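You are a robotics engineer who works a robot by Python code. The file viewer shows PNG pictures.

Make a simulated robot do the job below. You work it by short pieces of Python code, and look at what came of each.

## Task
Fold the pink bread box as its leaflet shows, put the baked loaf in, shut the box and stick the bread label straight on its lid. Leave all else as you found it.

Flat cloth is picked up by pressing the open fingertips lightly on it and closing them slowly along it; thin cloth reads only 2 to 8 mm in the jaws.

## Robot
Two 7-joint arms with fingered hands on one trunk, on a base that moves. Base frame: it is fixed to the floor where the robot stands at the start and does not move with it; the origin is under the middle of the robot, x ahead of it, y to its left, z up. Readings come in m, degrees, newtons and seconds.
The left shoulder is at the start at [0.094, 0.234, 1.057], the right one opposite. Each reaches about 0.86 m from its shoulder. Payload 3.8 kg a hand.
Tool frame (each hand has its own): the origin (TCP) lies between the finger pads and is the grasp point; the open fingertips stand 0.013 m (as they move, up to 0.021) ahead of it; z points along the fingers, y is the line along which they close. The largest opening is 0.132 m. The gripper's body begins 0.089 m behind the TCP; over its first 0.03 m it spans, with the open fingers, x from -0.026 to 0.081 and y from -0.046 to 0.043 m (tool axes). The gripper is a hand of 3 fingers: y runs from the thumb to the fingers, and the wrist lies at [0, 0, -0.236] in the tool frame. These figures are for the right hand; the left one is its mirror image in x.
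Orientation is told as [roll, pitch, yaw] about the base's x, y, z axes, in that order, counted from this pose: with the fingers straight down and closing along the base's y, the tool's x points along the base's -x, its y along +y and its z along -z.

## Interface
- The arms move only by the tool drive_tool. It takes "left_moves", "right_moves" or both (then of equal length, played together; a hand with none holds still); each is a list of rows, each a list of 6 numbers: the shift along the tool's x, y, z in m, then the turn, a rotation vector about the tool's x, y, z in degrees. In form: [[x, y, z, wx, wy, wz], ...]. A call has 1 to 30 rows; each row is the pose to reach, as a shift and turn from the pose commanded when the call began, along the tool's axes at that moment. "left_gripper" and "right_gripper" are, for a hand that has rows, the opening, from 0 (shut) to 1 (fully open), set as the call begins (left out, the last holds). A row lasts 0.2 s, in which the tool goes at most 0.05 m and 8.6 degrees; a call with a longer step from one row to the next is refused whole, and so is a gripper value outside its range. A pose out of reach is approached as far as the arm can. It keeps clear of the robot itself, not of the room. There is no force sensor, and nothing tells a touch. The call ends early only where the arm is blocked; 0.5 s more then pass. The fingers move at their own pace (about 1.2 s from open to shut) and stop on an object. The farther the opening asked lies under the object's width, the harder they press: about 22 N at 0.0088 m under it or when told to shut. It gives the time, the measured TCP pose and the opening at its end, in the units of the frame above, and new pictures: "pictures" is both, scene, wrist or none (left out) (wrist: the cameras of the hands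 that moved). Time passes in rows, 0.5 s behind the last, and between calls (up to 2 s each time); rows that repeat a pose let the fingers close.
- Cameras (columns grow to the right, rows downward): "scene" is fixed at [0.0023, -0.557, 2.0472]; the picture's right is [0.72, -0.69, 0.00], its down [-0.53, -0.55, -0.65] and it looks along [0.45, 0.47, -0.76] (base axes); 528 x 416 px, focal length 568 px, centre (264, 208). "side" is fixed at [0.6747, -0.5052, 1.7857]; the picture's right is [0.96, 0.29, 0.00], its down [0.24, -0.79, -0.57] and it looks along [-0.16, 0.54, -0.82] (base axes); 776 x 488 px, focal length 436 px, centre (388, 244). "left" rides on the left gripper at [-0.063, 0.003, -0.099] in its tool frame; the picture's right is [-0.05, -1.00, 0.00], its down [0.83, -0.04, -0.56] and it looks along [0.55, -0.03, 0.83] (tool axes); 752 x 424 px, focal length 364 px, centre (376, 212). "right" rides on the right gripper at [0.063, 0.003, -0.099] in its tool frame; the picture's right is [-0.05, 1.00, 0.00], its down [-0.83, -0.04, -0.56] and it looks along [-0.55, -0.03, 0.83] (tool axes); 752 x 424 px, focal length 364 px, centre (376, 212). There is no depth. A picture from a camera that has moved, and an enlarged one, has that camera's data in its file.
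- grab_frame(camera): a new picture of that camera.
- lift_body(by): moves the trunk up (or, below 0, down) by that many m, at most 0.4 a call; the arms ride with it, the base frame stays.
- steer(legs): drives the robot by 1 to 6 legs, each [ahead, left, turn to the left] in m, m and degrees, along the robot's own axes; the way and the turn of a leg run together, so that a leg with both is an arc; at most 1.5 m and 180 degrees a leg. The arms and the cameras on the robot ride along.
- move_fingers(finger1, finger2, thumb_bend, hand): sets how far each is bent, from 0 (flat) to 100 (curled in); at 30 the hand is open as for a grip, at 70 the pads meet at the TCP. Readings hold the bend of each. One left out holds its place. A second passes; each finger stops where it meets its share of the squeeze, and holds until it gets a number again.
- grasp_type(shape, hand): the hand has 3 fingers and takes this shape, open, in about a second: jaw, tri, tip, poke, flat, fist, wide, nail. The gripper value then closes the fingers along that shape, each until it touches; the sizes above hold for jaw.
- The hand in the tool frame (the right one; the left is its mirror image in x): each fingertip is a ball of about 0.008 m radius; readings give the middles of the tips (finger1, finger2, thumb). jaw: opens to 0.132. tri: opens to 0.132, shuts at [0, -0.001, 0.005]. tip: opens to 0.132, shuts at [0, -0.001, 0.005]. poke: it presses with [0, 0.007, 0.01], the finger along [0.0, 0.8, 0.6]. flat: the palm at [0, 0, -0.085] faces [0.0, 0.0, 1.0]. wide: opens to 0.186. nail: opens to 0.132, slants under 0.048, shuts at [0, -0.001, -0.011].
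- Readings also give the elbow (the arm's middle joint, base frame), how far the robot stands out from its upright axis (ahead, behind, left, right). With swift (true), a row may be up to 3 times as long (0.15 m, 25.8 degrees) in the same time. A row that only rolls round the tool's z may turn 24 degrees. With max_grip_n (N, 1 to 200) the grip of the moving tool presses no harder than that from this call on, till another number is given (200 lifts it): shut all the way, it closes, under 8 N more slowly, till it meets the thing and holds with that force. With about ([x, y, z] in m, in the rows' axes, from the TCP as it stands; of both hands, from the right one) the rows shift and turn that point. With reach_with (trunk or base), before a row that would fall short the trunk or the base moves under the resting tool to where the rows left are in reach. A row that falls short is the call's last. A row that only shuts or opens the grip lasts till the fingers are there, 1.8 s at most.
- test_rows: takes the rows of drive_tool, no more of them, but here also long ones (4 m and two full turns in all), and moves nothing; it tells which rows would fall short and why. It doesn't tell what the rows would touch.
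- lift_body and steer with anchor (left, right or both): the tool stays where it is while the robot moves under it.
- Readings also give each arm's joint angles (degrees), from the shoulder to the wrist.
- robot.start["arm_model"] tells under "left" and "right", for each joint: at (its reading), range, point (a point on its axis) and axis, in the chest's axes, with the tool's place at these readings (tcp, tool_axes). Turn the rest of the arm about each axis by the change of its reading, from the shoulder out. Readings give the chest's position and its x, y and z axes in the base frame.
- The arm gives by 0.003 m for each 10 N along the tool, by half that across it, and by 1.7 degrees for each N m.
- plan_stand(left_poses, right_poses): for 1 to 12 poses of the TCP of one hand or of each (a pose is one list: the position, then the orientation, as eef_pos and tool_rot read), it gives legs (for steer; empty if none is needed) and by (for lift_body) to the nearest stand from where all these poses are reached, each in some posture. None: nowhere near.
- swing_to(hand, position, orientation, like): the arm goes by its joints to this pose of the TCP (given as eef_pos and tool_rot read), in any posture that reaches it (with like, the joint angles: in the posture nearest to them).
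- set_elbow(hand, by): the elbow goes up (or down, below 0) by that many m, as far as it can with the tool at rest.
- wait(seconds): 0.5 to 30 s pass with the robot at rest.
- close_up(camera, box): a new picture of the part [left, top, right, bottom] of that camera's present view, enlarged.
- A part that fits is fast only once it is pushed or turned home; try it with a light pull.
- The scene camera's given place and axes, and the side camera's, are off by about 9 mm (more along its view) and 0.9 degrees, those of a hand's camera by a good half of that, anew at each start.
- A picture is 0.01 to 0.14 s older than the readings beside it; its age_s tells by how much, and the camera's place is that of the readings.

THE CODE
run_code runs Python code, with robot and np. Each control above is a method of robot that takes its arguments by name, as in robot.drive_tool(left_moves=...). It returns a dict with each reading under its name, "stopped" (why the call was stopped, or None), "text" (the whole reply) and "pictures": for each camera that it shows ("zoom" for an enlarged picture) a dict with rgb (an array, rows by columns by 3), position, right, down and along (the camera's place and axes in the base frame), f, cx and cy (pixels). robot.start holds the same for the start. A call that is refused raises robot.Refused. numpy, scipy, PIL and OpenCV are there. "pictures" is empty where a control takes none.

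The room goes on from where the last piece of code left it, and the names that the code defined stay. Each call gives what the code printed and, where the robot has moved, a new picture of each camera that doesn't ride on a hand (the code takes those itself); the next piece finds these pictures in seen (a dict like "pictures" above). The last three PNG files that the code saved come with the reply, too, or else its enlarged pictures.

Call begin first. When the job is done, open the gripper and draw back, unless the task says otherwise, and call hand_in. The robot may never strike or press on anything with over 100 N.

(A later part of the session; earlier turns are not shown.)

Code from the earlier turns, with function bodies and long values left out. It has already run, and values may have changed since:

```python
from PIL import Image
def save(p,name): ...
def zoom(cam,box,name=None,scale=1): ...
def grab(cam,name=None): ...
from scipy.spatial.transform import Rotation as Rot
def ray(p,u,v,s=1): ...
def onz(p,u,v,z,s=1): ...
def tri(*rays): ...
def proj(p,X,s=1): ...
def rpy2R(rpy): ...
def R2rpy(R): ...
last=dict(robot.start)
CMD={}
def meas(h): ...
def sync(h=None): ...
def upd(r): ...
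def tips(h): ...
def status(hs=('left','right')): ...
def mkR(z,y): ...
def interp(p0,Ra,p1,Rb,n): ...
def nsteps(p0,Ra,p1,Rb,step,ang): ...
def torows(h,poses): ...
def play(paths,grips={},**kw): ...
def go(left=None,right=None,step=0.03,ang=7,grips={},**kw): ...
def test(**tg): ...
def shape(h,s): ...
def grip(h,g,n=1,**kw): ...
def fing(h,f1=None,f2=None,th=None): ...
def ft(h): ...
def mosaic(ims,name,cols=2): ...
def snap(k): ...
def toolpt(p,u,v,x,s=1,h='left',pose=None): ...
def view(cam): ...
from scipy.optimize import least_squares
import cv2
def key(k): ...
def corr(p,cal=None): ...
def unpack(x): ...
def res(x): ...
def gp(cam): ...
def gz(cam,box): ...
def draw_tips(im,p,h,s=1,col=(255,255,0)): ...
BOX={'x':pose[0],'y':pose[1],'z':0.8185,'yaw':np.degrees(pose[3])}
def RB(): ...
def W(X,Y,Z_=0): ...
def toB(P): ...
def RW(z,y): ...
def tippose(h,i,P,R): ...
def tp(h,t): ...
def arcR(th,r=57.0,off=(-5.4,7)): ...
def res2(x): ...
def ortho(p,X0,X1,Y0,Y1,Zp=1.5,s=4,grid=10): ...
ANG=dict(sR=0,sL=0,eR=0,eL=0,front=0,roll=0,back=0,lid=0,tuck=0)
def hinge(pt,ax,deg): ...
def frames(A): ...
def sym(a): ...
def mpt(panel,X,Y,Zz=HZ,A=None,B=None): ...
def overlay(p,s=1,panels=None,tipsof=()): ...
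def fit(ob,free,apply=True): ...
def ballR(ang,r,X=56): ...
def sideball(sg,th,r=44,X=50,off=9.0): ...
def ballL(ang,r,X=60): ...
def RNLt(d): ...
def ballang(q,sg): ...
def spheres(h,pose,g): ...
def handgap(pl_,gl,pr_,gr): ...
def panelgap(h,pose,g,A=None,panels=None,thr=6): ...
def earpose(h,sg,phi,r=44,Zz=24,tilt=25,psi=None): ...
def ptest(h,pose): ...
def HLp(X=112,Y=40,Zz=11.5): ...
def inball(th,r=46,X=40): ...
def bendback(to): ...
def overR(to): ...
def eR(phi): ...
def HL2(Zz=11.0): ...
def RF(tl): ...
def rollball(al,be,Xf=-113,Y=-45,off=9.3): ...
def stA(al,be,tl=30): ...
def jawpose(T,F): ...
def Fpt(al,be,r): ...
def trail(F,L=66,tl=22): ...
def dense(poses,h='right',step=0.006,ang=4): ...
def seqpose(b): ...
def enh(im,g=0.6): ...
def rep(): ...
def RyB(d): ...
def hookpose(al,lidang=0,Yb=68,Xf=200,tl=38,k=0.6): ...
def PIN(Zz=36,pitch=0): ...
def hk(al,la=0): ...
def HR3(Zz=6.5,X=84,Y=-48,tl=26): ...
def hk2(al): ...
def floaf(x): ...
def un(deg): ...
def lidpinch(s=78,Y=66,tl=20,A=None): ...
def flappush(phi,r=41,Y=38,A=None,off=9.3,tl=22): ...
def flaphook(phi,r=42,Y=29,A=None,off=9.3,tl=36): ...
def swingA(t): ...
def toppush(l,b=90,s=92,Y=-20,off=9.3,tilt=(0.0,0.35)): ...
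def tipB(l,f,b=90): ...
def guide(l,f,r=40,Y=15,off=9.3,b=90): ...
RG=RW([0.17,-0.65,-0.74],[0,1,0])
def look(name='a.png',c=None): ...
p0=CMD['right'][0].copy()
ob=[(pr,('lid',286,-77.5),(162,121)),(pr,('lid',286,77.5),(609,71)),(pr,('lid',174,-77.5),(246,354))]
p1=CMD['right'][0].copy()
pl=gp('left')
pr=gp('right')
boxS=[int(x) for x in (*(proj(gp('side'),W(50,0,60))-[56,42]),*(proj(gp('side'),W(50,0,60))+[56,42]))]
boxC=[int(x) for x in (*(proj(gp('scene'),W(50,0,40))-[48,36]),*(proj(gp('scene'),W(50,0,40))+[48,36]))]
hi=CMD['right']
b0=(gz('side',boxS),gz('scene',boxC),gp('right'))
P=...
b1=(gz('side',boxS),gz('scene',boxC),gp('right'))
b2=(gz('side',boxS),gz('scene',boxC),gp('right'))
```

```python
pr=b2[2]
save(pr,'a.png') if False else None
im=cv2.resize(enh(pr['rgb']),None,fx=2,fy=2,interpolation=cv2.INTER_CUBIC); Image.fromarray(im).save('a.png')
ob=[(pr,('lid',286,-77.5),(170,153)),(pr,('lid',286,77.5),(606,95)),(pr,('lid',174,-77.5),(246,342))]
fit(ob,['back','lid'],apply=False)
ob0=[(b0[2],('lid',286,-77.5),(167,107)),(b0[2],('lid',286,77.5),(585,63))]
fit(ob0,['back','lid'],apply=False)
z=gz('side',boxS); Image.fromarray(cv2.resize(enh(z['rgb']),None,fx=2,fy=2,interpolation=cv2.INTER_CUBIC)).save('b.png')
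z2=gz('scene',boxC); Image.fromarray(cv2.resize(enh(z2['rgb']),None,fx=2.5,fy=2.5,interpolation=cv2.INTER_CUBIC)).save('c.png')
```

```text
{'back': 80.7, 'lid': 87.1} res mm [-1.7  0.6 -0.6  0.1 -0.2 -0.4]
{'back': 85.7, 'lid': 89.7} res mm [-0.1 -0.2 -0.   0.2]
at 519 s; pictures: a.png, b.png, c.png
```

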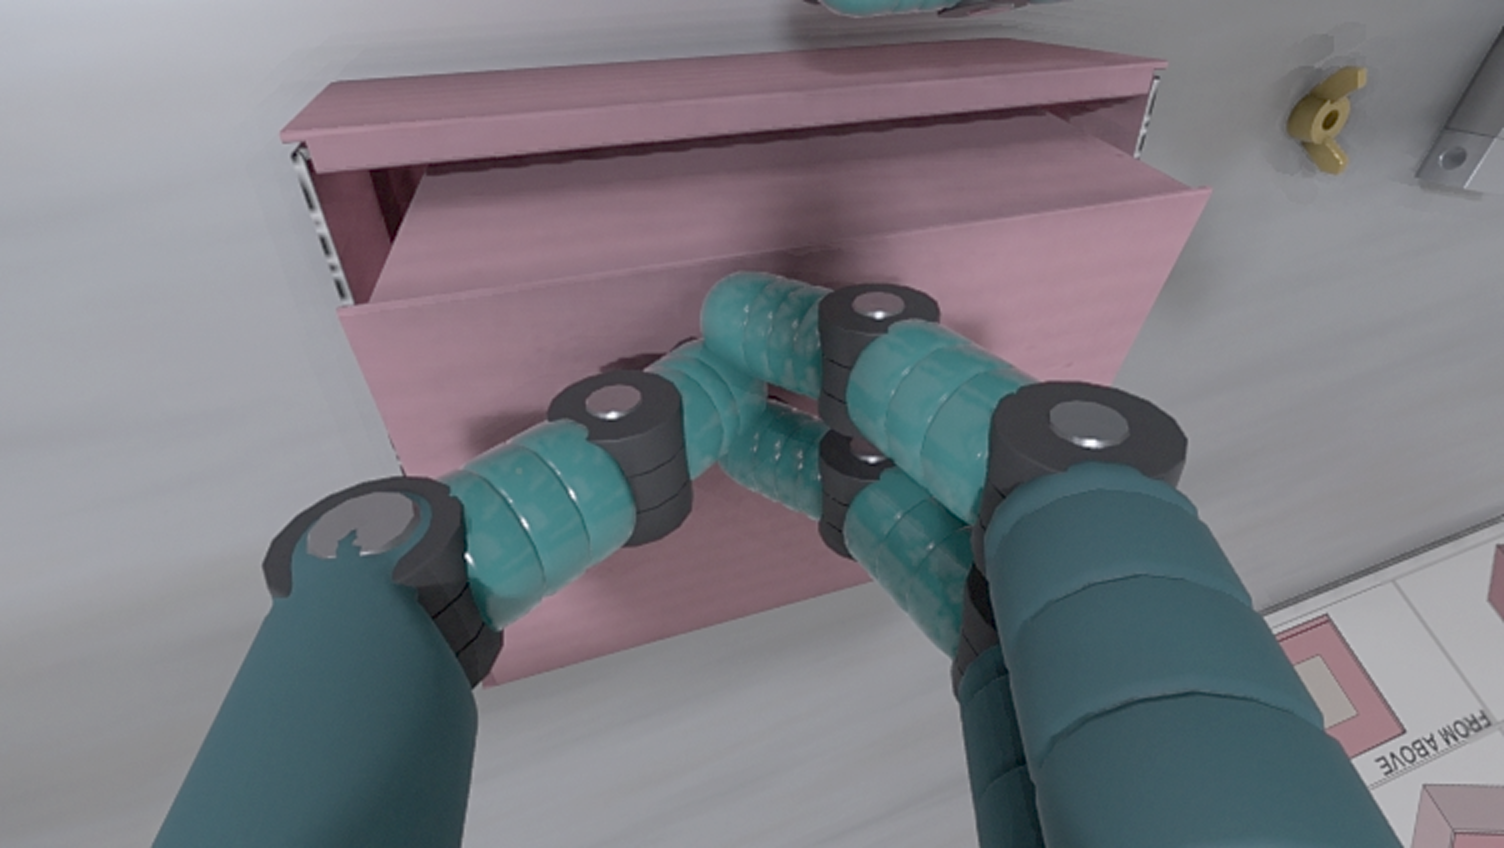

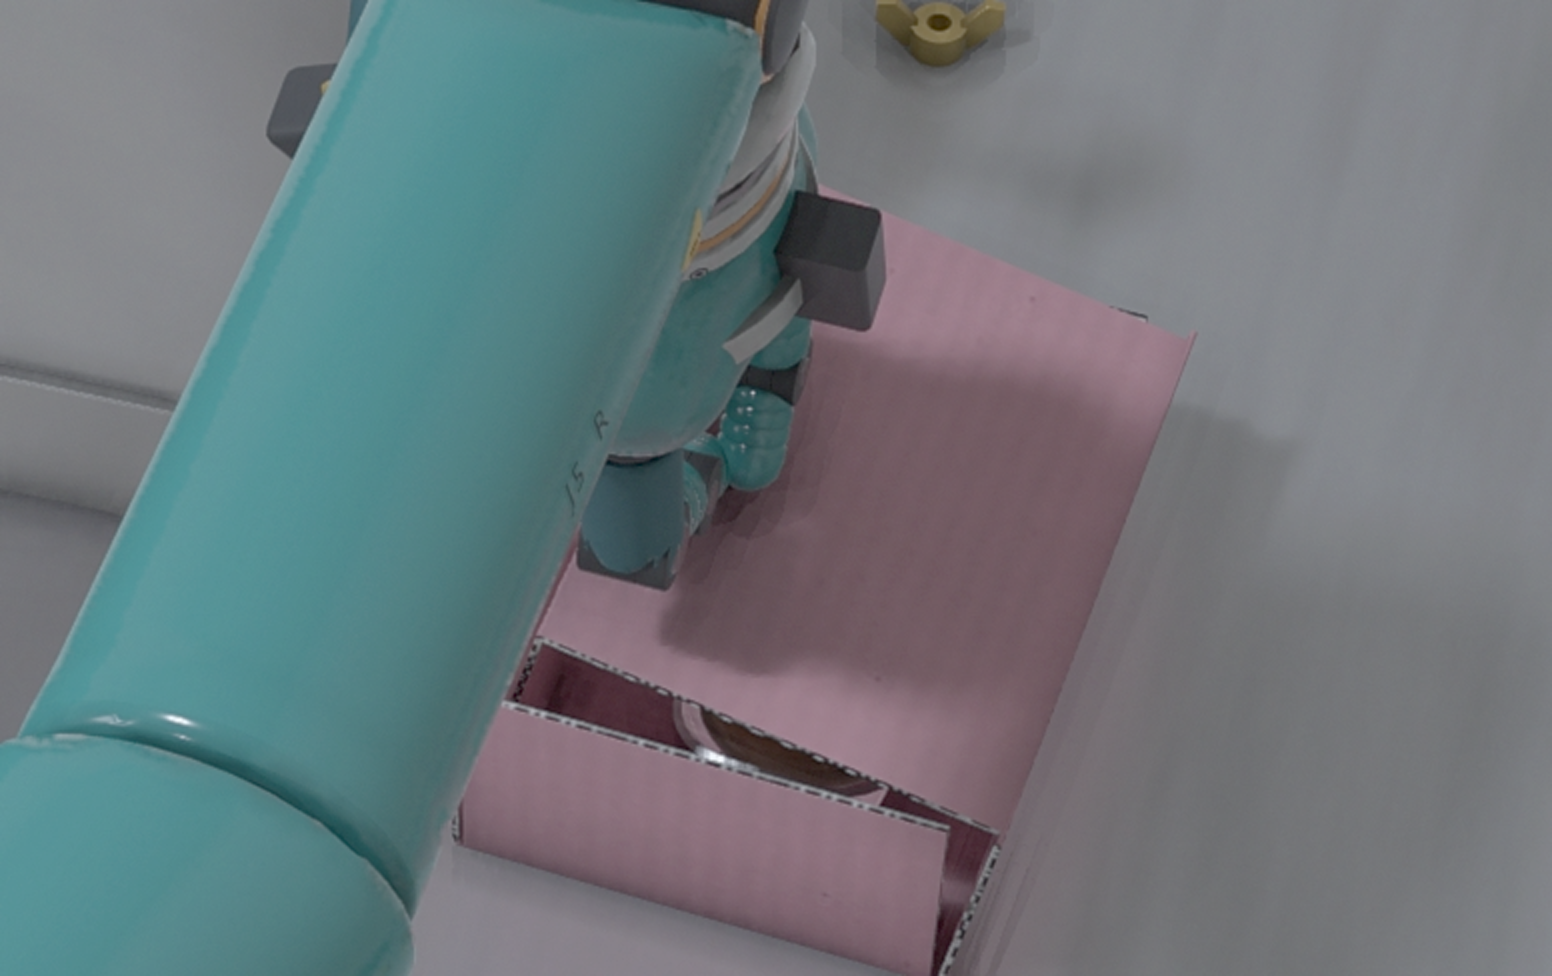

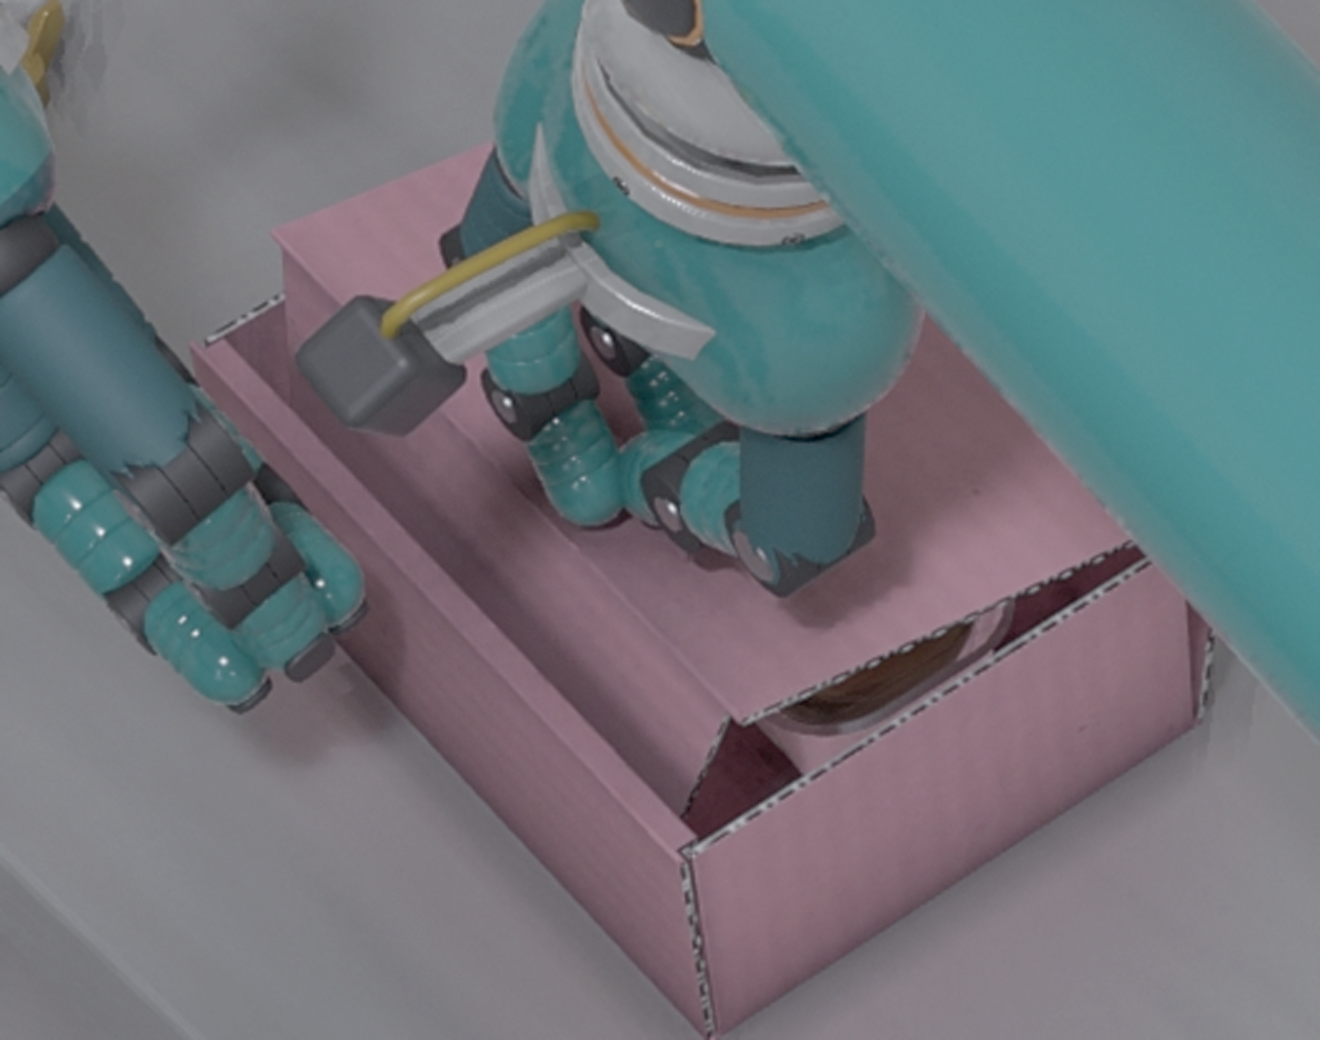

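```python
cfr=proj(gp('scene'),W(30,-80,55)); boxF=[int(cfr[0]-30),int(cfr[1]-25),int(cfr[0]+36),int(cfr[1]+25)]
def strip(ims,name,cols=3,lab=None):
    ims=[np.ascontiguousarray(enh(i)).copy() for i in ims]
    if lab:
        for i,l in zip(ims,lab): cv2.putText(i,str(l),(8,24),0,0.8,(255,255,0),2)
    while len(ims)%cols: ims.append(np.zeros_like(ims[0]))
    Image.fromarray(np.vstack([np.hstack(ims[i:i+cols]) for i in range(0,len(ims),cols)])).save(name)
P=[toppush(88,b=85,s=98,Y=-20),toppush(88,b=89,s=98,Y=-20),toppush(89.5,b=90,s=98,Y=-20)]
for q in P: print(toB(q[0]).round(1))
r=play({'right':dense(P,step=0.003)+[P[-1]]*4}); status()
ims=[gz('scene',boxF)['rgb']];lab=[0]
for dz in (3,6,9,12,18):
    go(right=(P[-1][0]+[0,0,dz/1000],None),step=0.0015); ims.append(gz('scene',boxF)['rgb']); lab.append(dz)
strip(ims,'a.png',lab=lab)
pr=gp('right'); mosaic([pr['rgb'],overlay(pr)],'b.png'); status()
```

```text
[ 35.5 -23.7  84.2]
[ 30.2 -23.7  77.7]
[ 28.6 -23.7  73.4]
left [0.4359 0.2647 0.9011] [-40.6, -12.8, -2.0] err mm [-1.2 -0.6  1.7] deg 0.3 gap 0.0 [72.0, 72.0, 71.0] q [-17.8, 145.5, 34.8, 135.5, -28.2, 5.8, -69.2]
right [0.4969 0.2319 0.8939] [19.5, 0.1, -3.6] err mm [-1.2  0.2 -0. ] deg 0.3 gap 0.0 [73.0, 72.0, 71.0] q [106.3, 48.1, -66.1, 112.3, 91.1, -75.8, 1.0]
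left [0.4359 0.2647 0.9011] [-40.6, -12.8, -2.0] err mm [-1.2 -0.6  1.7] deg 0.3 gap 0.0 [72.0, 72.0, 71.0] q [-17.8, 145.5, 34.8, 135.5, -28.2, 5.8, -69.3]
right [0.4985 0.2333 0.9115] [19.5, 0.1, -3.6] err mm [ 0.4  1.6 -0.4] deg 0.3 gap 0.0 [73.0, 72.0, 71.0] q [107.8, 48.3, -64.8, 111.8, 93.0, -77.3, 0.9]
at 526 s; pictures: scene, side, a.png, b.png
```

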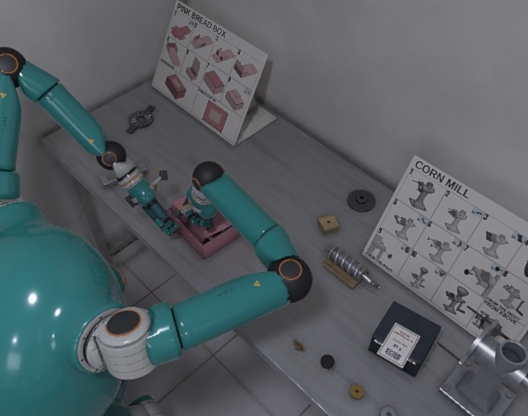

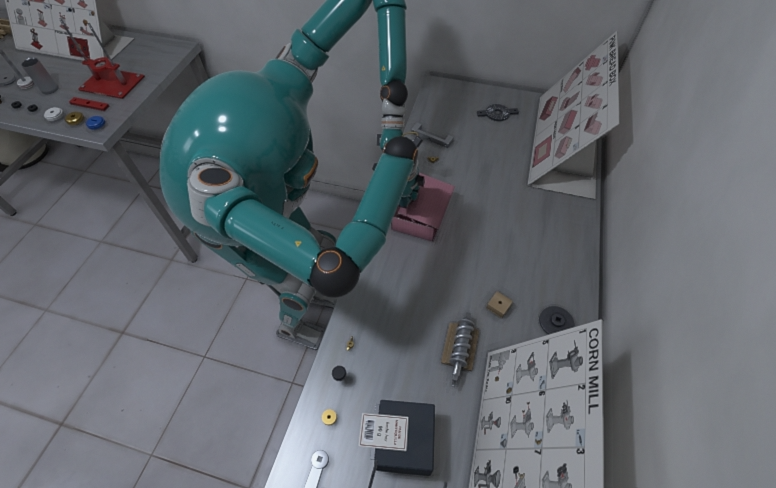

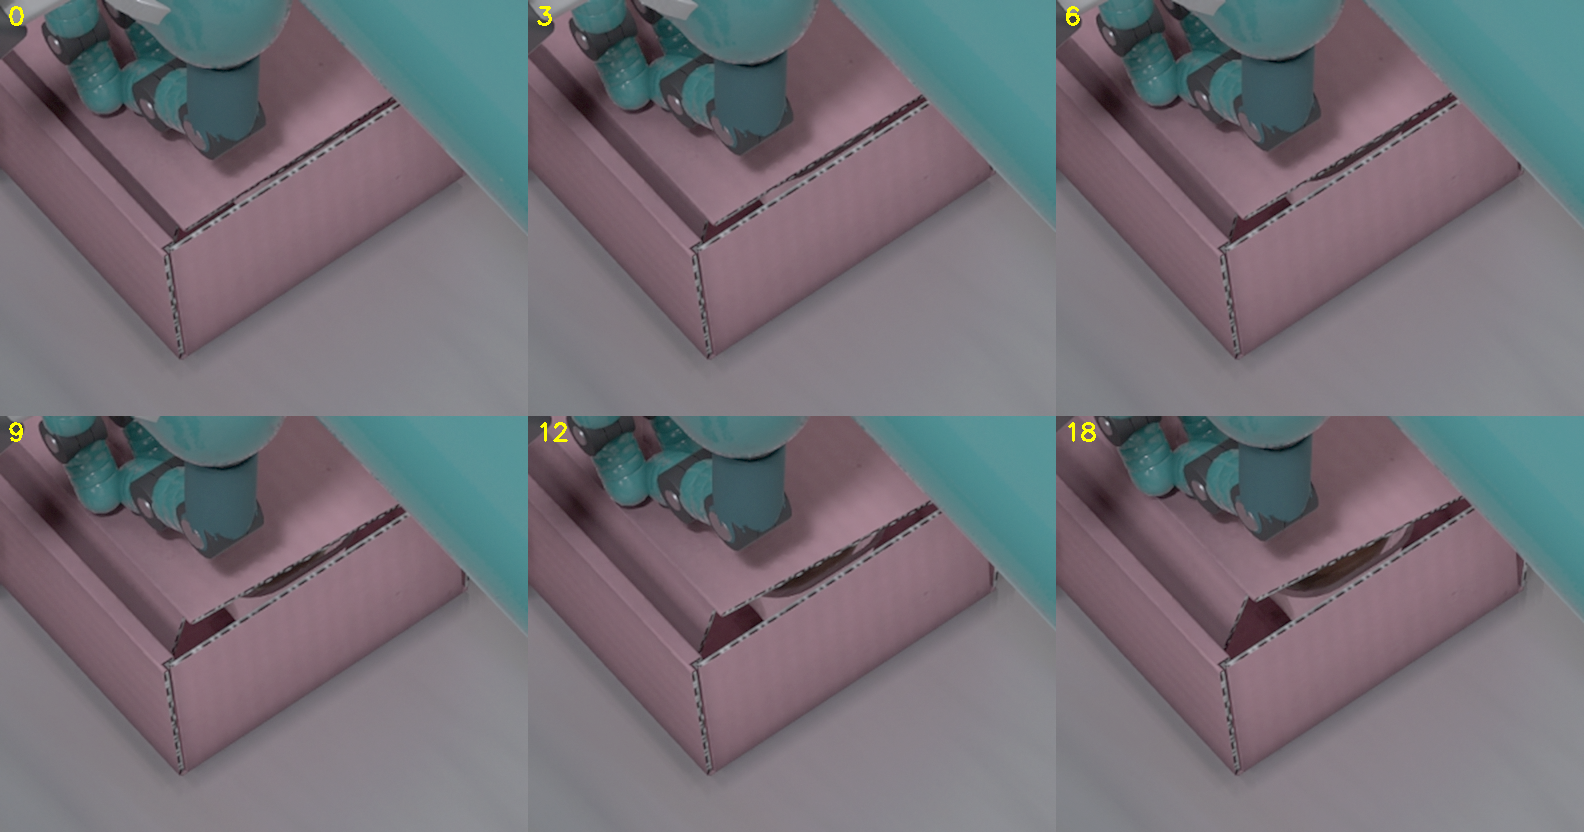

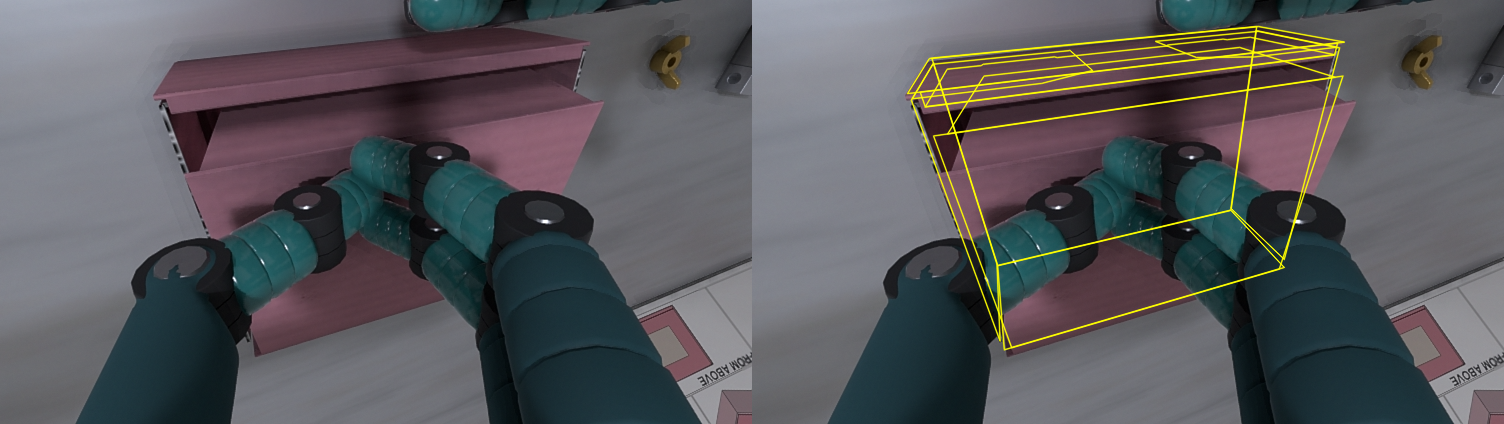

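```python
def trial(P,dzs=(3,6,9,12,18),hold=4,step=0.003):
    r=play({'right':dense(P,step=step)+[P[-1]]*hold}); status()
    ims=[gz('scene',boxF)['rgb']];lab=[0]
    for dz in dzs:
        go(right=(P[-1][0]+[0,0,dz/1000],None),step=0.002); ims.append(gz('scene',boxF)['rgb']); lab.append(dz)
    strip(ims,'a.png',lab=lab)
    global pr
    pr=gp('right'); mosaic([pr['rgb'],overlay(pr)],'b.png'); status()
P=[toppush(88,b=82,s=98,Y=-20),toppush(86,b=89,s=98,Y=-20),toppush(88,b=91,s=98,Y=-20),toppush(90,b=91,s=98,Y=-20)]
for q in P: print(toB(q[0]).round(1))
trial(P)
```

```text
[ 39.9 -23.7  88.8]
[ 30.7 -23.7  81. ]
[ 27.6 -23.7  74.2]
[ 27.3 -23.7  70.8]
left [0.4359 0.2647 0.9011] [-40.6, -12.8, -2.0] err mm [-1.2 -0.6  1.7] deg 0.3 gap 0.0 [72.0, 72.0, 71.0] q [-17.5, 145.5, 34.7, 135.6, -28.2, 5.9, -69.2]
right [0.496  0.2309 0.8911] [19.5, 0.1, -3.6] err mm [-0.8 -0.9 -0.2] deg 0.3 gap 0.0 [73.0, 72.0, 71.0] q [106.7, 48.4, -67.0, 112.7, 91.1, -75.0, 1.3]
left [0.4359 0.2647 0.901 ] [-40.6, -12.8, -2.0] err mm [-1.2 -0.6  1.6] deg 0.3 gap 0.0 [72.0, 72.0, 71.0] q [-17.5, 145.4, 34.7, 135.6, -28.2, 5.9, -69.2]
right [0.4973 0.233  0.909 ] [19.5, 0.1, -3.6] err mm [ 0.5  1.2 -0.3] deg 0.3 gap 0.0 [73.0, 72.0, 71.0] q [108.2, 48.6, -65.6, 112.3, 93.1, -76.4, 1.3]
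at 533 s; pictures: scene, side, a.png, b.png
```

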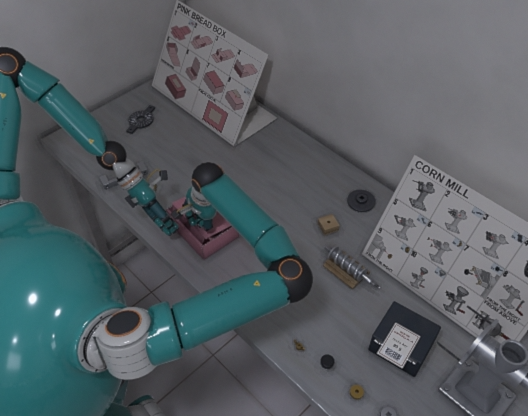

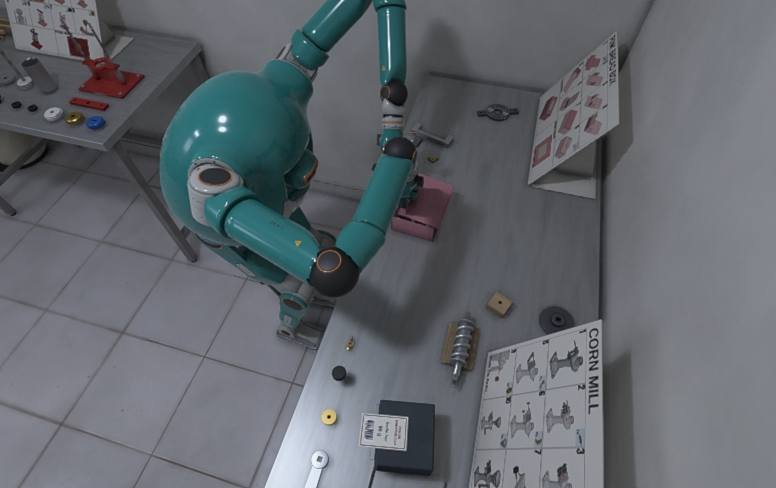

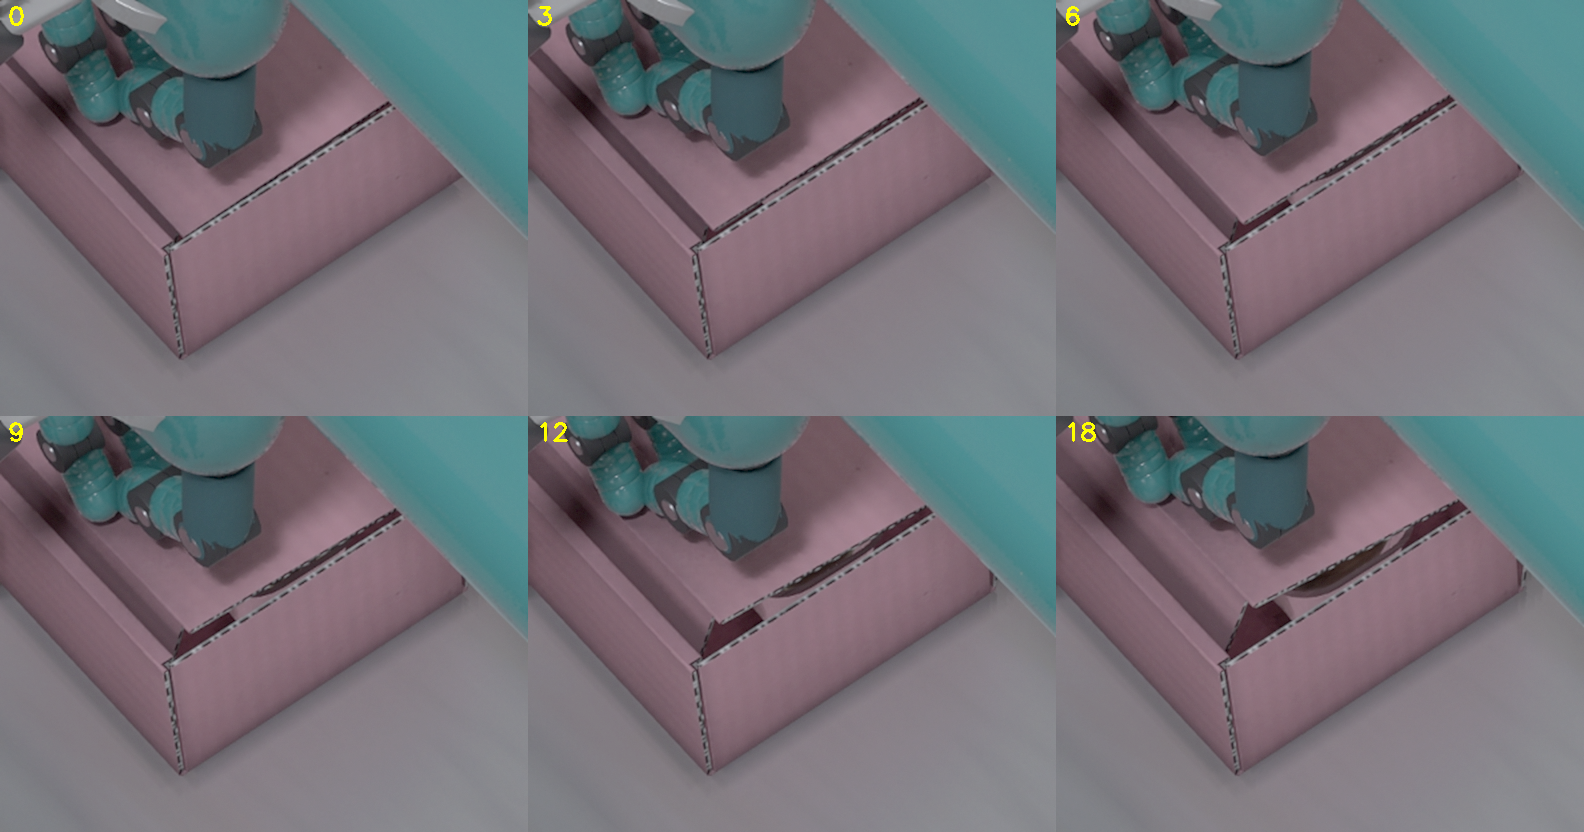

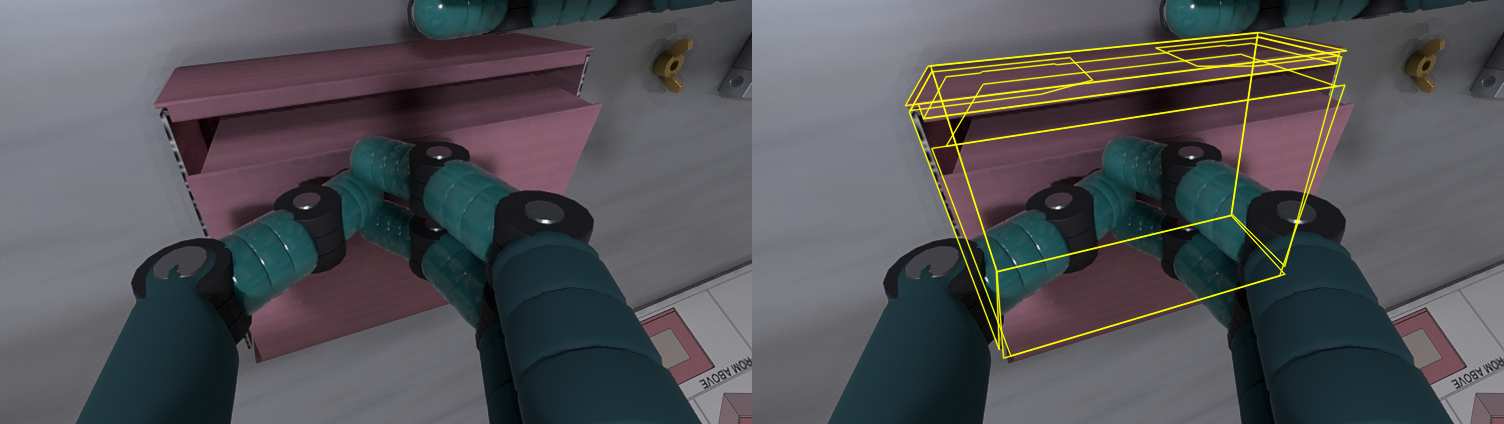

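```python
RBK=RW([-0.15,-0.55,-1],[0,1,0])
TBK=np.array([0.012,0.0025,0.004])
def backpush(dx,Z=48,Y=25): return tippose('left',TBK,W(114.5+1.6+8.5+dx,Y,Z),RBK)
A90=dict(ANG,back=90,lid=90,tuck=90); A81=dict(ANG,back=81,lid=88,tuck=90)
for dx in (25,12,0):
    q=backpush(dx); print(dx,q[0].round(3),panelgap('left',q,0,A90),panelgap('left',q,0,A81),handgap(q,0,CMD['right'],0),handgap(q,0,toppush(90,b=91,s=95),0))
p0=CMD['left'][0]
path=[(p0+[0,0.05,0.05],RG),(np.array([0.47,0.38,1.0]),RG),(np.array([0.62,0.38,1.0]),RBK),(backpush(28)[0]+[0,0.02,0.06],RBK),backpush(28)]
test(left=path+[backpush(-3)])
for q in dense(path,'left',0.03,7): print(handgap(q,0,CMD['right'],0)[0],panelgap('left',q,0,A81),end='; ')
```

```text
25 [0.635 0.271 0.871] {} {} (104.4, 'dummy', 'f22') (100.5, 'f20', 'f20')
12 [0.622 0.272 0.871] {} {'back': (4.3, 'f21'), 'lid': (4.3, 'f21')} (94.2, 'dummy', 'f22') (88.8, 'f20', 'f20')
0 [0.61  0.273 0.871] {'back': (0.8, 'f21'), 'lid': (1.6, 'f21')} {'back': (-7.7, 'f21'), 'lid': (-7.7, 'f21')} (85.4, 'dummy', 'f22') (78.3, 'f20', 'f20')
left hand would fall short: row 3, 4, 5, 6 (row 3: joint 2 at its end (1 is at the shoulder); short by 0.02 m and 3.0 degrees; another posture of the arm reaches the last pose; with reach_with the robot looks for a place from which the rows are in reach)
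left fingertips at the last pose, as now bent (base frame): [[0.617, 0.27, 0.865], [0.593, 0.273, 0.869], [0.606, 0.266, 0.872]]
31.9 {}; 41.0 {}; 51.6 {}; 64.4 {}; 84.4 {}; 107.7 {}; 107.2 {}; 109.5 {}; 116.1 {}; 127.6 {}; 143.8 {}; 127.4 {}; 115.0 {}; 108.0 {}; 104.9 {}; 104.9 {}; 107.3 {}; 106.9 {};
at 533 s; pictures: scene, side
```

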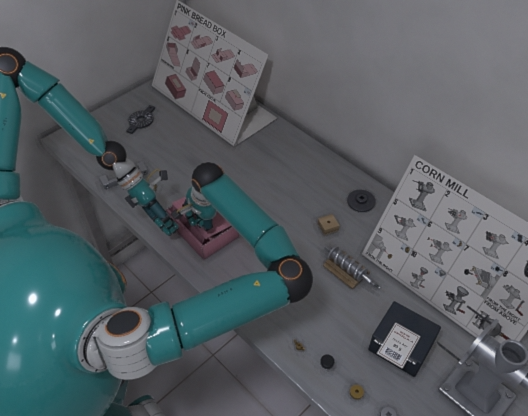

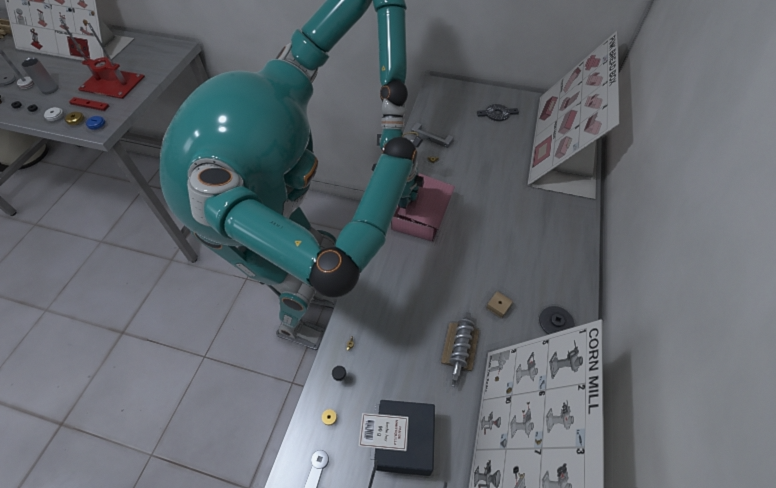

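```python
r=play({'left':dense(path[:1]+[(np.array([0.48,0.36,0.99]),RG)],'left',0.025,7)}); status()
print({k:v for k,v in last.items() if 'elbow' in k})
r=upd(robot.set_elbow(hand='left',by=-0.08)); status(); print({k:v for k,v in last.items() if 'elbow' in k})
test(left=path[2:]+[backpush(-3)])
```

```text
left [0.479  0.3595 0.9909] [-40.7, -12.9, -2.2] err mm [-1.  -0.5  0.9] deg 0.1 gap 0.0 [72.0, 72.0, 71.0] q [3.4, 125.4, 25.5, 124.0, -28.8, 39.5, -72.0]
right [0.4972 0.2332 0.9093] [19.5, 0.1, -3.6] err mm [ 0.4  1.4 -0. ] deg 0.3 gap 0.0 [73.0, 72.0, 71.0] q [108.3, 48.5, -65.6, 112.3, 93.1, -76.5, 1.3]
{'left_elbow': [0.2238, 0.7002, 1.2451], 'right_elbow': [0.4478, -0.1426, 1.0991]}
left [0.4791 0.3592 0.9904] [-40.6, -13.0, -2.1] err mm [-0.9 -0.8  0.4] deg 0.1 gap 0.0 [72.0, 72.0, 71.0] q [-60.2, 118.0, 93.7, 122.0, -50.7, 48.4, -56.2]
right [0.4971 0.2331 0.909 ] [19.5, 0.2, -3.6] err mm [ 0.3  1.3 -0.3] deg 0.4 gap 0.0 [73.0, 72.0, 71.0] q [107.9, 48.4, -65.8, 112.2, 92.9, -76.3, 1.2]
{'left_elbow': [0.2351, 0.7281, 1.1824], 'right_elbow': [0.45, -0.1425, 1.0996]}
left hand would fall short: row 1, 2, 3, 4 (row 1: joint 2 at its end (1 is at the shoulder); short by 0.019 m and 3.0 degrees; another posture of the arm reaches the last pose; with reach_with the robot looks for a place from which the rows are in reach)
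left fingertips at the last pose, as now bent (base frame): [[0.617, 0.27, 0.865], [0.593, 0.273, 0.869], [0.606, 0.266, 0.872]]
at 537 s; pictures: scene, side
```

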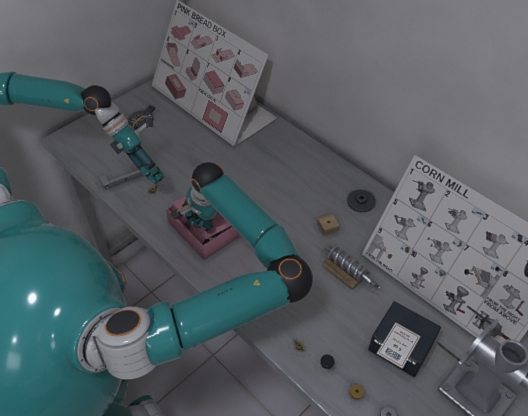

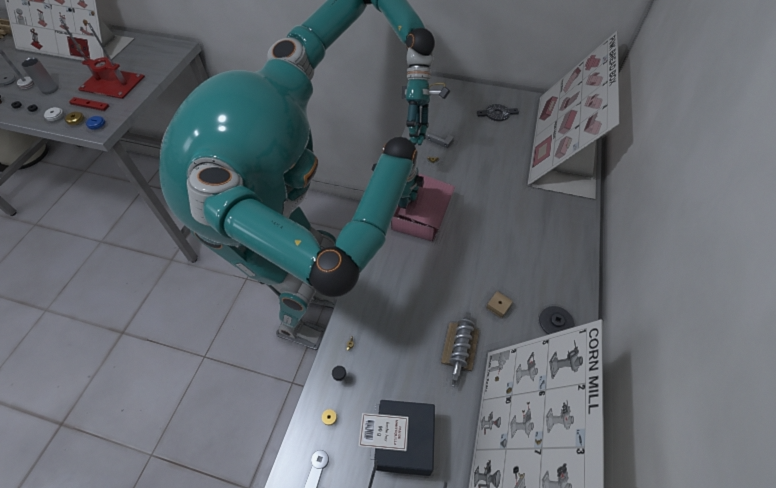

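```python
r=upd(robot.set_elbow(hand='left',by=-0.09)); status(); print({k:v for k,v in last.items() if 'elbow' in k})
test(left=path[2:]+[backpush(-3)])
```

```text
left [0.4778 0.3603 0.9907] [-40.6, -13.0, -2.1] err mm [-2.2  0.3  0.7] deg 0.1 gap 0.0 [72.0, 72.0, 71.0] q [-60.2, 118.0, 93.6, 122.0, -50.6, 48.3, -56.2]
right [0.4972 0.2332 0.9092] [19.5, 0.1, -3.6] err mm [ 0.4  1.4 -0.1] deg 0.3 gap 0.0 [73.0, 72.0, 71.0] q [108.0, 48.4, -65.8, 112.2, 92.9, -76.3, 1.2]
{'left_elbow': [0.2351, 0.7281, 1.1824], 'right_elbow': [0.45, -0.1425, 1.0996]}
left hand would fall short: row 1, 2, 3, 4 (row 1: joint 2 at its end (1 is at the shoulder); short by 0.019 m and 3.0 degrees; another posture of the arm reaches the last pose; with reach_with the robot looks for a place from which the rows are in reach)
left fingertips at the last pose, as now bent (base frame): [[0.617, 0.27, 0.865], [0.593, 0.273, 0.869], [0.606, 0.266, 0.872]]
at 538 s; pictures: scene, side
```

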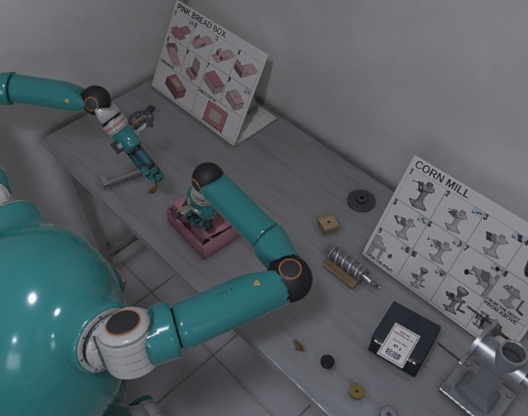

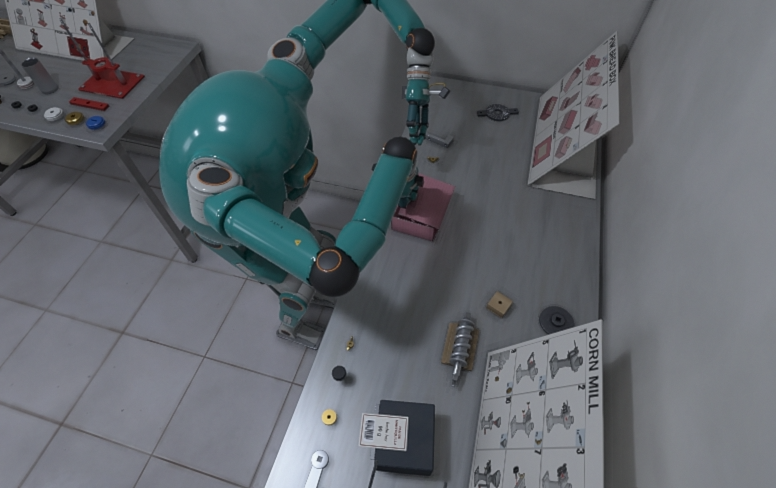

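```python
print(last['text'][:1200])
am=robot.start['arm_model']
for h in ('left','right'):
    print(h,[ (j['at'],j['range']) for j in am[h]['joints']] if 'joints' in am[h] else am[h])
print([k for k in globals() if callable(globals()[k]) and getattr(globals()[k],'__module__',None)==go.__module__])
print(last.keys())
```

```text
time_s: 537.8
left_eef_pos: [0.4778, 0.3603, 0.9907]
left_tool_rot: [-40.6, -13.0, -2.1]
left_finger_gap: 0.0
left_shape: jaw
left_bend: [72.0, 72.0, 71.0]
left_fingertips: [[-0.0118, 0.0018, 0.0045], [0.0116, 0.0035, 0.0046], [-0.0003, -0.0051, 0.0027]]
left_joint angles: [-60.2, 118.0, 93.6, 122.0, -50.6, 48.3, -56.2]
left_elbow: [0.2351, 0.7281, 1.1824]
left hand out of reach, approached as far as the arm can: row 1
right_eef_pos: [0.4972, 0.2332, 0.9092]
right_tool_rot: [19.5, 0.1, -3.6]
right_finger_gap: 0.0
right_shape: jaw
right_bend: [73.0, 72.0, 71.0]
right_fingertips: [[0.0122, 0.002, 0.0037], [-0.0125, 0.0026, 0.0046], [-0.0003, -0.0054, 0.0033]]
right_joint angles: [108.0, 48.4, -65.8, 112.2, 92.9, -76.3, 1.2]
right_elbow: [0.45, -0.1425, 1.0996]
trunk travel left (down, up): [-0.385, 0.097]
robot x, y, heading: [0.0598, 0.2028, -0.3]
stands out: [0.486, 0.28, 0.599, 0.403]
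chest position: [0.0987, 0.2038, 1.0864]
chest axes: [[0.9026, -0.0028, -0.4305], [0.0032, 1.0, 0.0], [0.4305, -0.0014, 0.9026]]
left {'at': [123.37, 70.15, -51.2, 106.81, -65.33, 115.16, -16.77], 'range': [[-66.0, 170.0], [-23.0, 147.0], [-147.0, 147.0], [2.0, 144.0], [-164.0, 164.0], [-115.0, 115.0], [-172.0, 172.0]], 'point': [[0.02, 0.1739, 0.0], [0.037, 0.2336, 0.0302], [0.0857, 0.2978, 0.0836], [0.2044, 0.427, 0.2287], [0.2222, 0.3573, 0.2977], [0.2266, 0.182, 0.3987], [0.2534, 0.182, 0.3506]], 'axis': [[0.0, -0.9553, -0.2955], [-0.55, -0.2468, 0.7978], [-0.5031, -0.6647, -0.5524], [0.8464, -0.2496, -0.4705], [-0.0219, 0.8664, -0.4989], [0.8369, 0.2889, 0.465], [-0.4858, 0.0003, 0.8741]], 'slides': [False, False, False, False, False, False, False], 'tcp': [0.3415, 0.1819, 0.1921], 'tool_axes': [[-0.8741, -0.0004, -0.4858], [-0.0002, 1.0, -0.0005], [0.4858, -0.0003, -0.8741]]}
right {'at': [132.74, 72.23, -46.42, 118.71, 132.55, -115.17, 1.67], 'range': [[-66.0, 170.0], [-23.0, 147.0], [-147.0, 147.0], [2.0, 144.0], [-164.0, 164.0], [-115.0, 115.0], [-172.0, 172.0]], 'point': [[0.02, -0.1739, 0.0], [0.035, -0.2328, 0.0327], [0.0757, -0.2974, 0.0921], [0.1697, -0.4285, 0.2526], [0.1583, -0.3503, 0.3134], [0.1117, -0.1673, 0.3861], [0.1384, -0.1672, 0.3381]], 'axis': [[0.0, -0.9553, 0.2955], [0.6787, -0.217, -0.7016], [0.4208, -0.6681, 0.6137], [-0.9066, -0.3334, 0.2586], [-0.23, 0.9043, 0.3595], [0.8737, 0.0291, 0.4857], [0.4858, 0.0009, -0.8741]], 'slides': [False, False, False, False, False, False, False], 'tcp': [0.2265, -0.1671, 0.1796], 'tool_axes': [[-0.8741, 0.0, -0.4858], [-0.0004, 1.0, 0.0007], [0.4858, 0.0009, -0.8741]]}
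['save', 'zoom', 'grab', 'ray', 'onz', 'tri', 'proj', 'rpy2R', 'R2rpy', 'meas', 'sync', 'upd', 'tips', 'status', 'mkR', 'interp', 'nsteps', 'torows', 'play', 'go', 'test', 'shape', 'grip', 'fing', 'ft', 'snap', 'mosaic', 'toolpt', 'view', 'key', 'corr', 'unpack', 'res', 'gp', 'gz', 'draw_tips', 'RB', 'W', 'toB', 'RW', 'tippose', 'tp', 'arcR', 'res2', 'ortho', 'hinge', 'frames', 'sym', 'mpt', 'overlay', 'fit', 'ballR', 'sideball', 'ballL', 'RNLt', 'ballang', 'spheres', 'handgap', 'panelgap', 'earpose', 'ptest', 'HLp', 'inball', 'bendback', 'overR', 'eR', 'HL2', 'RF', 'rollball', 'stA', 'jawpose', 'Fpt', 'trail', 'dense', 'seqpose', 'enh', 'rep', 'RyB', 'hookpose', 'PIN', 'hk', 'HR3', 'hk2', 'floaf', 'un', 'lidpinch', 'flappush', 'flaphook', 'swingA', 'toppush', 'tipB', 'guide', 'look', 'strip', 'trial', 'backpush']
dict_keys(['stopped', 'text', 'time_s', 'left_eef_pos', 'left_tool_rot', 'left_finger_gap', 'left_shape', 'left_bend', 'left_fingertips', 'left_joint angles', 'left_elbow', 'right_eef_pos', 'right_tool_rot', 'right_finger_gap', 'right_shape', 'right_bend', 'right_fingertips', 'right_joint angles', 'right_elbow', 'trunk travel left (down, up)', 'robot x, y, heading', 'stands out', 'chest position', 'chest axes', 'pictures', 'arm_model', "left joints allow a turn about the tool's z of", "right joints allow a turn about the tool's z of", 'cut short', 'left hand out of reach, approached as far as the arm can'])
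at 538 s; pictures: none, as the robot has not moved
```

```python
def fk(h,q):
    m=am[h]; T=np.eye(4); pts=[]
    for a,p,ax,qq in zip(m['at'],m['point'],m['axis'],q):
        p=np.array(p); pts.append((T@np.r_[p,1])[:3])
        R=Rot.from_rotvec(np.array(ax)/np.linalg.norm(ax)*np.radians(qq-a)).as_matrix(); M=np.eye(4);M[:3,:3]=R;M[:3,3]=p-R@p; T=T@M
    C=np.array(last['chest axes']).T; c=np.array(last['chest position'])
    tcp=c+C@(T@np.r_[m['tcp'],1])[:3]; R=C@T[:3,:3]@np.array(m['tool_axes']).T
    return tcp,R,[c+C@p for p in pts]
def ik(h,pose,q0,w=0.0005):
    rg=np.array(am[h]['range'])
    def f(q):
        t,R,_=fk(h,q); return np.r_[(t-pose[0])*10,Rot.from_matrix(R.T@pose[1]).as_rotvec(),(q-q0)*w*0.1]
    s=least_squares(f,np.clip(q0,rg[:,0]+1,rg[:,1]-1),bounds=(rg[:,0],rg[:,1])); return s.x,np.linalg.norm(s.fun[:6])
q=np.array(last['left_joint angles']); t,R,pts=fk('left',q); print(t.round(3),R2rpy(R),pts[3].round(3))
st=(np.array([0.48,0.40,1.07]),RG); qs,e=ik('left',st,q); print(qs.round(0),e)
tg=(np.array([0.55,0.42,1.07]),RBK); qt,e=ik('left',tg,np.array([110,55,-70,110,-60,60,-40.])); print(qt.round(0),e)
for a in np.linspace(0,1,11):
    t,R,pts=fk('left',qs+(qt-qs)*a); print(t.round(2),pts[3].round(2),pts[5].round(2))
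print(ik('left',backpush(0),qt))
```

```text
[0.478 0.359 0.99 ] [-40.6918 -12.845   -2.089 ] [0.234 0.727 1.184]
[-54. 114. 100. 114. -43.  64. -59.] 4.1337914196526664e-06
[117.  81. -66.  88. -48.  96. -49.] 7.373301279024766e-06
[0.48 0.4  1.07] [0.21 0.73 1.19] [0.45 0.56 1.25]
[0.49 0.44 1.07] [0.19 0.74 1.19] [0.44 0.59 1.25]
[0.5  0.47 1.08] [0.18 0.75 1.18] [0.44 0.62 1.26]
[0.5  0.5  1.07] [0.18 0.75 1.16] [0.44 0.65 1.25]
[0.51 0.52 1.07] [0.18 0.76 1.14] [0.45 0.67 1.24]
[0.52 0.52 1.06] [0.2  0.76 1.12] [0.47 0.68 1.22]
[0.53 0.5  1.05] [0.23 0.75 1.11] [0.5  0.67 1.21]
[0.54 0.48 1.04] [0.26 0.74 1.11] [0.53 0.65 1.21]
[0.54 0.46 1.05] [0.3  0.72 1.12] [0.56 0.61 1.22]
[0.55 0.43 1.05] [0.33 0.7  1.14] [0.58 0.57 1.24]
[0.55 0.42 1.07] [0.35 0.68 1.18] [0.59 0.53 1.28]
(array([104.8559,  56.5662, -74.6495,  82.5616, -61.7765,  72.1283, -47.3012]), np.float64(2.980061289420906e-06))
at 538 s; pictures: none, as the robot has not moved
```

```python
r=go(left=st); status()
r=upd(robot.swing_to(hand='left',position=tg[0].tolist(),orientation=list(map(float,R2rpy(RBK))),like=qt.tolist())); sync('left'); status(); print(r['stopped'],last['left_elbow'])
test(left=path[2:]+[backpush(-3)])
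```

```text
left [0.4795 0.3998 1.0722] [-40.6, -13.0, -2.1] err mm [-0.5 -0.2  2.2] deg 0.1 gap 0.0 [72.0, 72.0, 71.0] q [-51.9, 113.9, 97.5, 113.8, -42.2, 63.9, -58.5]
right [0.4973 0.2331 0.9092] [19.5, 0.1, -3.6] err mm [ 0.5  1.3 -0.1] deg 0.3 gap 0.0 [73.0, 72.0, 71.0] q [108.0, 48.4, -65.8, 112.2, 92.9, -76.3, 1.2]
left [0.5495 0.4195 1.0696] [-28.8, 8.6, -3.5] err mm [0. 0. 0.] deg 0.0 gap 0.0 [72.0, 72.0, 71.0] q [95.9, 70.9, -31.0, 87.4, -60.9, 109.6, -38.7]
right [0.4972 0.2332 0.9092] [19.5, 0.1, -3.6] err mm [ 0.4  1.4 -0.1] deg 0.3 gap 0.0 [73.0, 72.0, 71.0] q [107.8, 48.4, -65.9, 112.1, 92.8, -76.2, 1.1]
None [0.3754, 0.6642, 1.1109]
every row is in reach
left fingertips at the last pose, as now bent (base frame): [[0.618, 0.273, 0.864], [0.594, 0.276, 0.868], [0.606, 0.268, 0.871]]
at 545 s; pictures: scene, side
```

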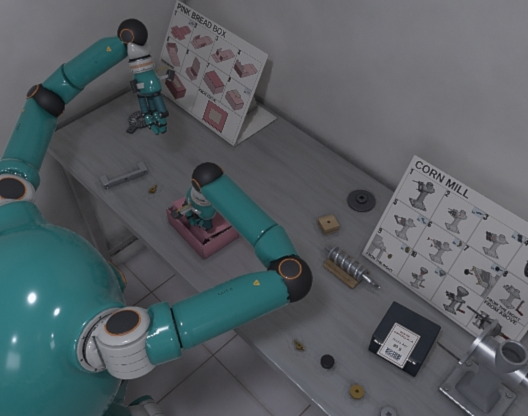

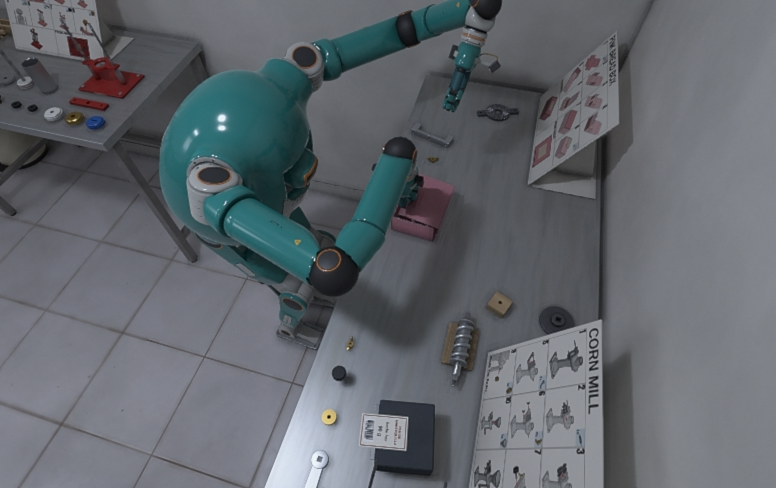

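```python
r=play({'left':dense(path[2:],'left',0.03,7)}); status()
P=[toppush(88,b=82,s=98,Y=-20),toppush(88,b=88,s=92,Y=-20)]
r=play({'right':dense(P,step=0.003)})
r=go(left=backpush(6),step=0.004)
r=go(left=backpush(-1.5),step=0.002); status()
look()
pl=gp('left'); pr=gp('right'); mosaic([pl['rgb'],overlay(pl),pr['rgb'],overlay(pr)],'b.png')
```

```text
left [0.6375 0.2716 0.8699] [-28.5, 8.5, -4.0] err mm [-0.   0.7 -1.5] deg 0.2 gap 0.0 [72.0, 72.0, 71.0] q [93.7, 46.7, -51.3, 72.6, -77.8, 87.2, -47.6]
right [0.4972 0.2332 0.9093] [19.5, 0.1, -3.6] err mm [ 0.4  1.4 -0. ] deg 0.3 gap 0.0 [73.0, 73.0, 71.0] q [107.7, 48.3, -66.0, 112.1, 92.8, -76.1, 1.1]
left [0.6087 0.274  0.8714] [-28.4, 8.4, -4.0] err mm [0.6 1.1 0. ] deg 0.3 gap 0.0 [72.0, 72.0, 71.0] q [91.0, 50.4, -50.5, 82.3, -77.6, 85.6, -42.5]
right [0.5064 0.2323 0.9004] [19.5, 0.1, -3.6] err mm [-0.5  1.2  1. ] deg 0.3 gap 0.0 [73.0, 73.0, 71.0] q [106.6, 47.9, -66.4, 110.2, 91.9, -75.6, -0.8]
at 553 s; pictures: scene, side, a.png, b.png
```

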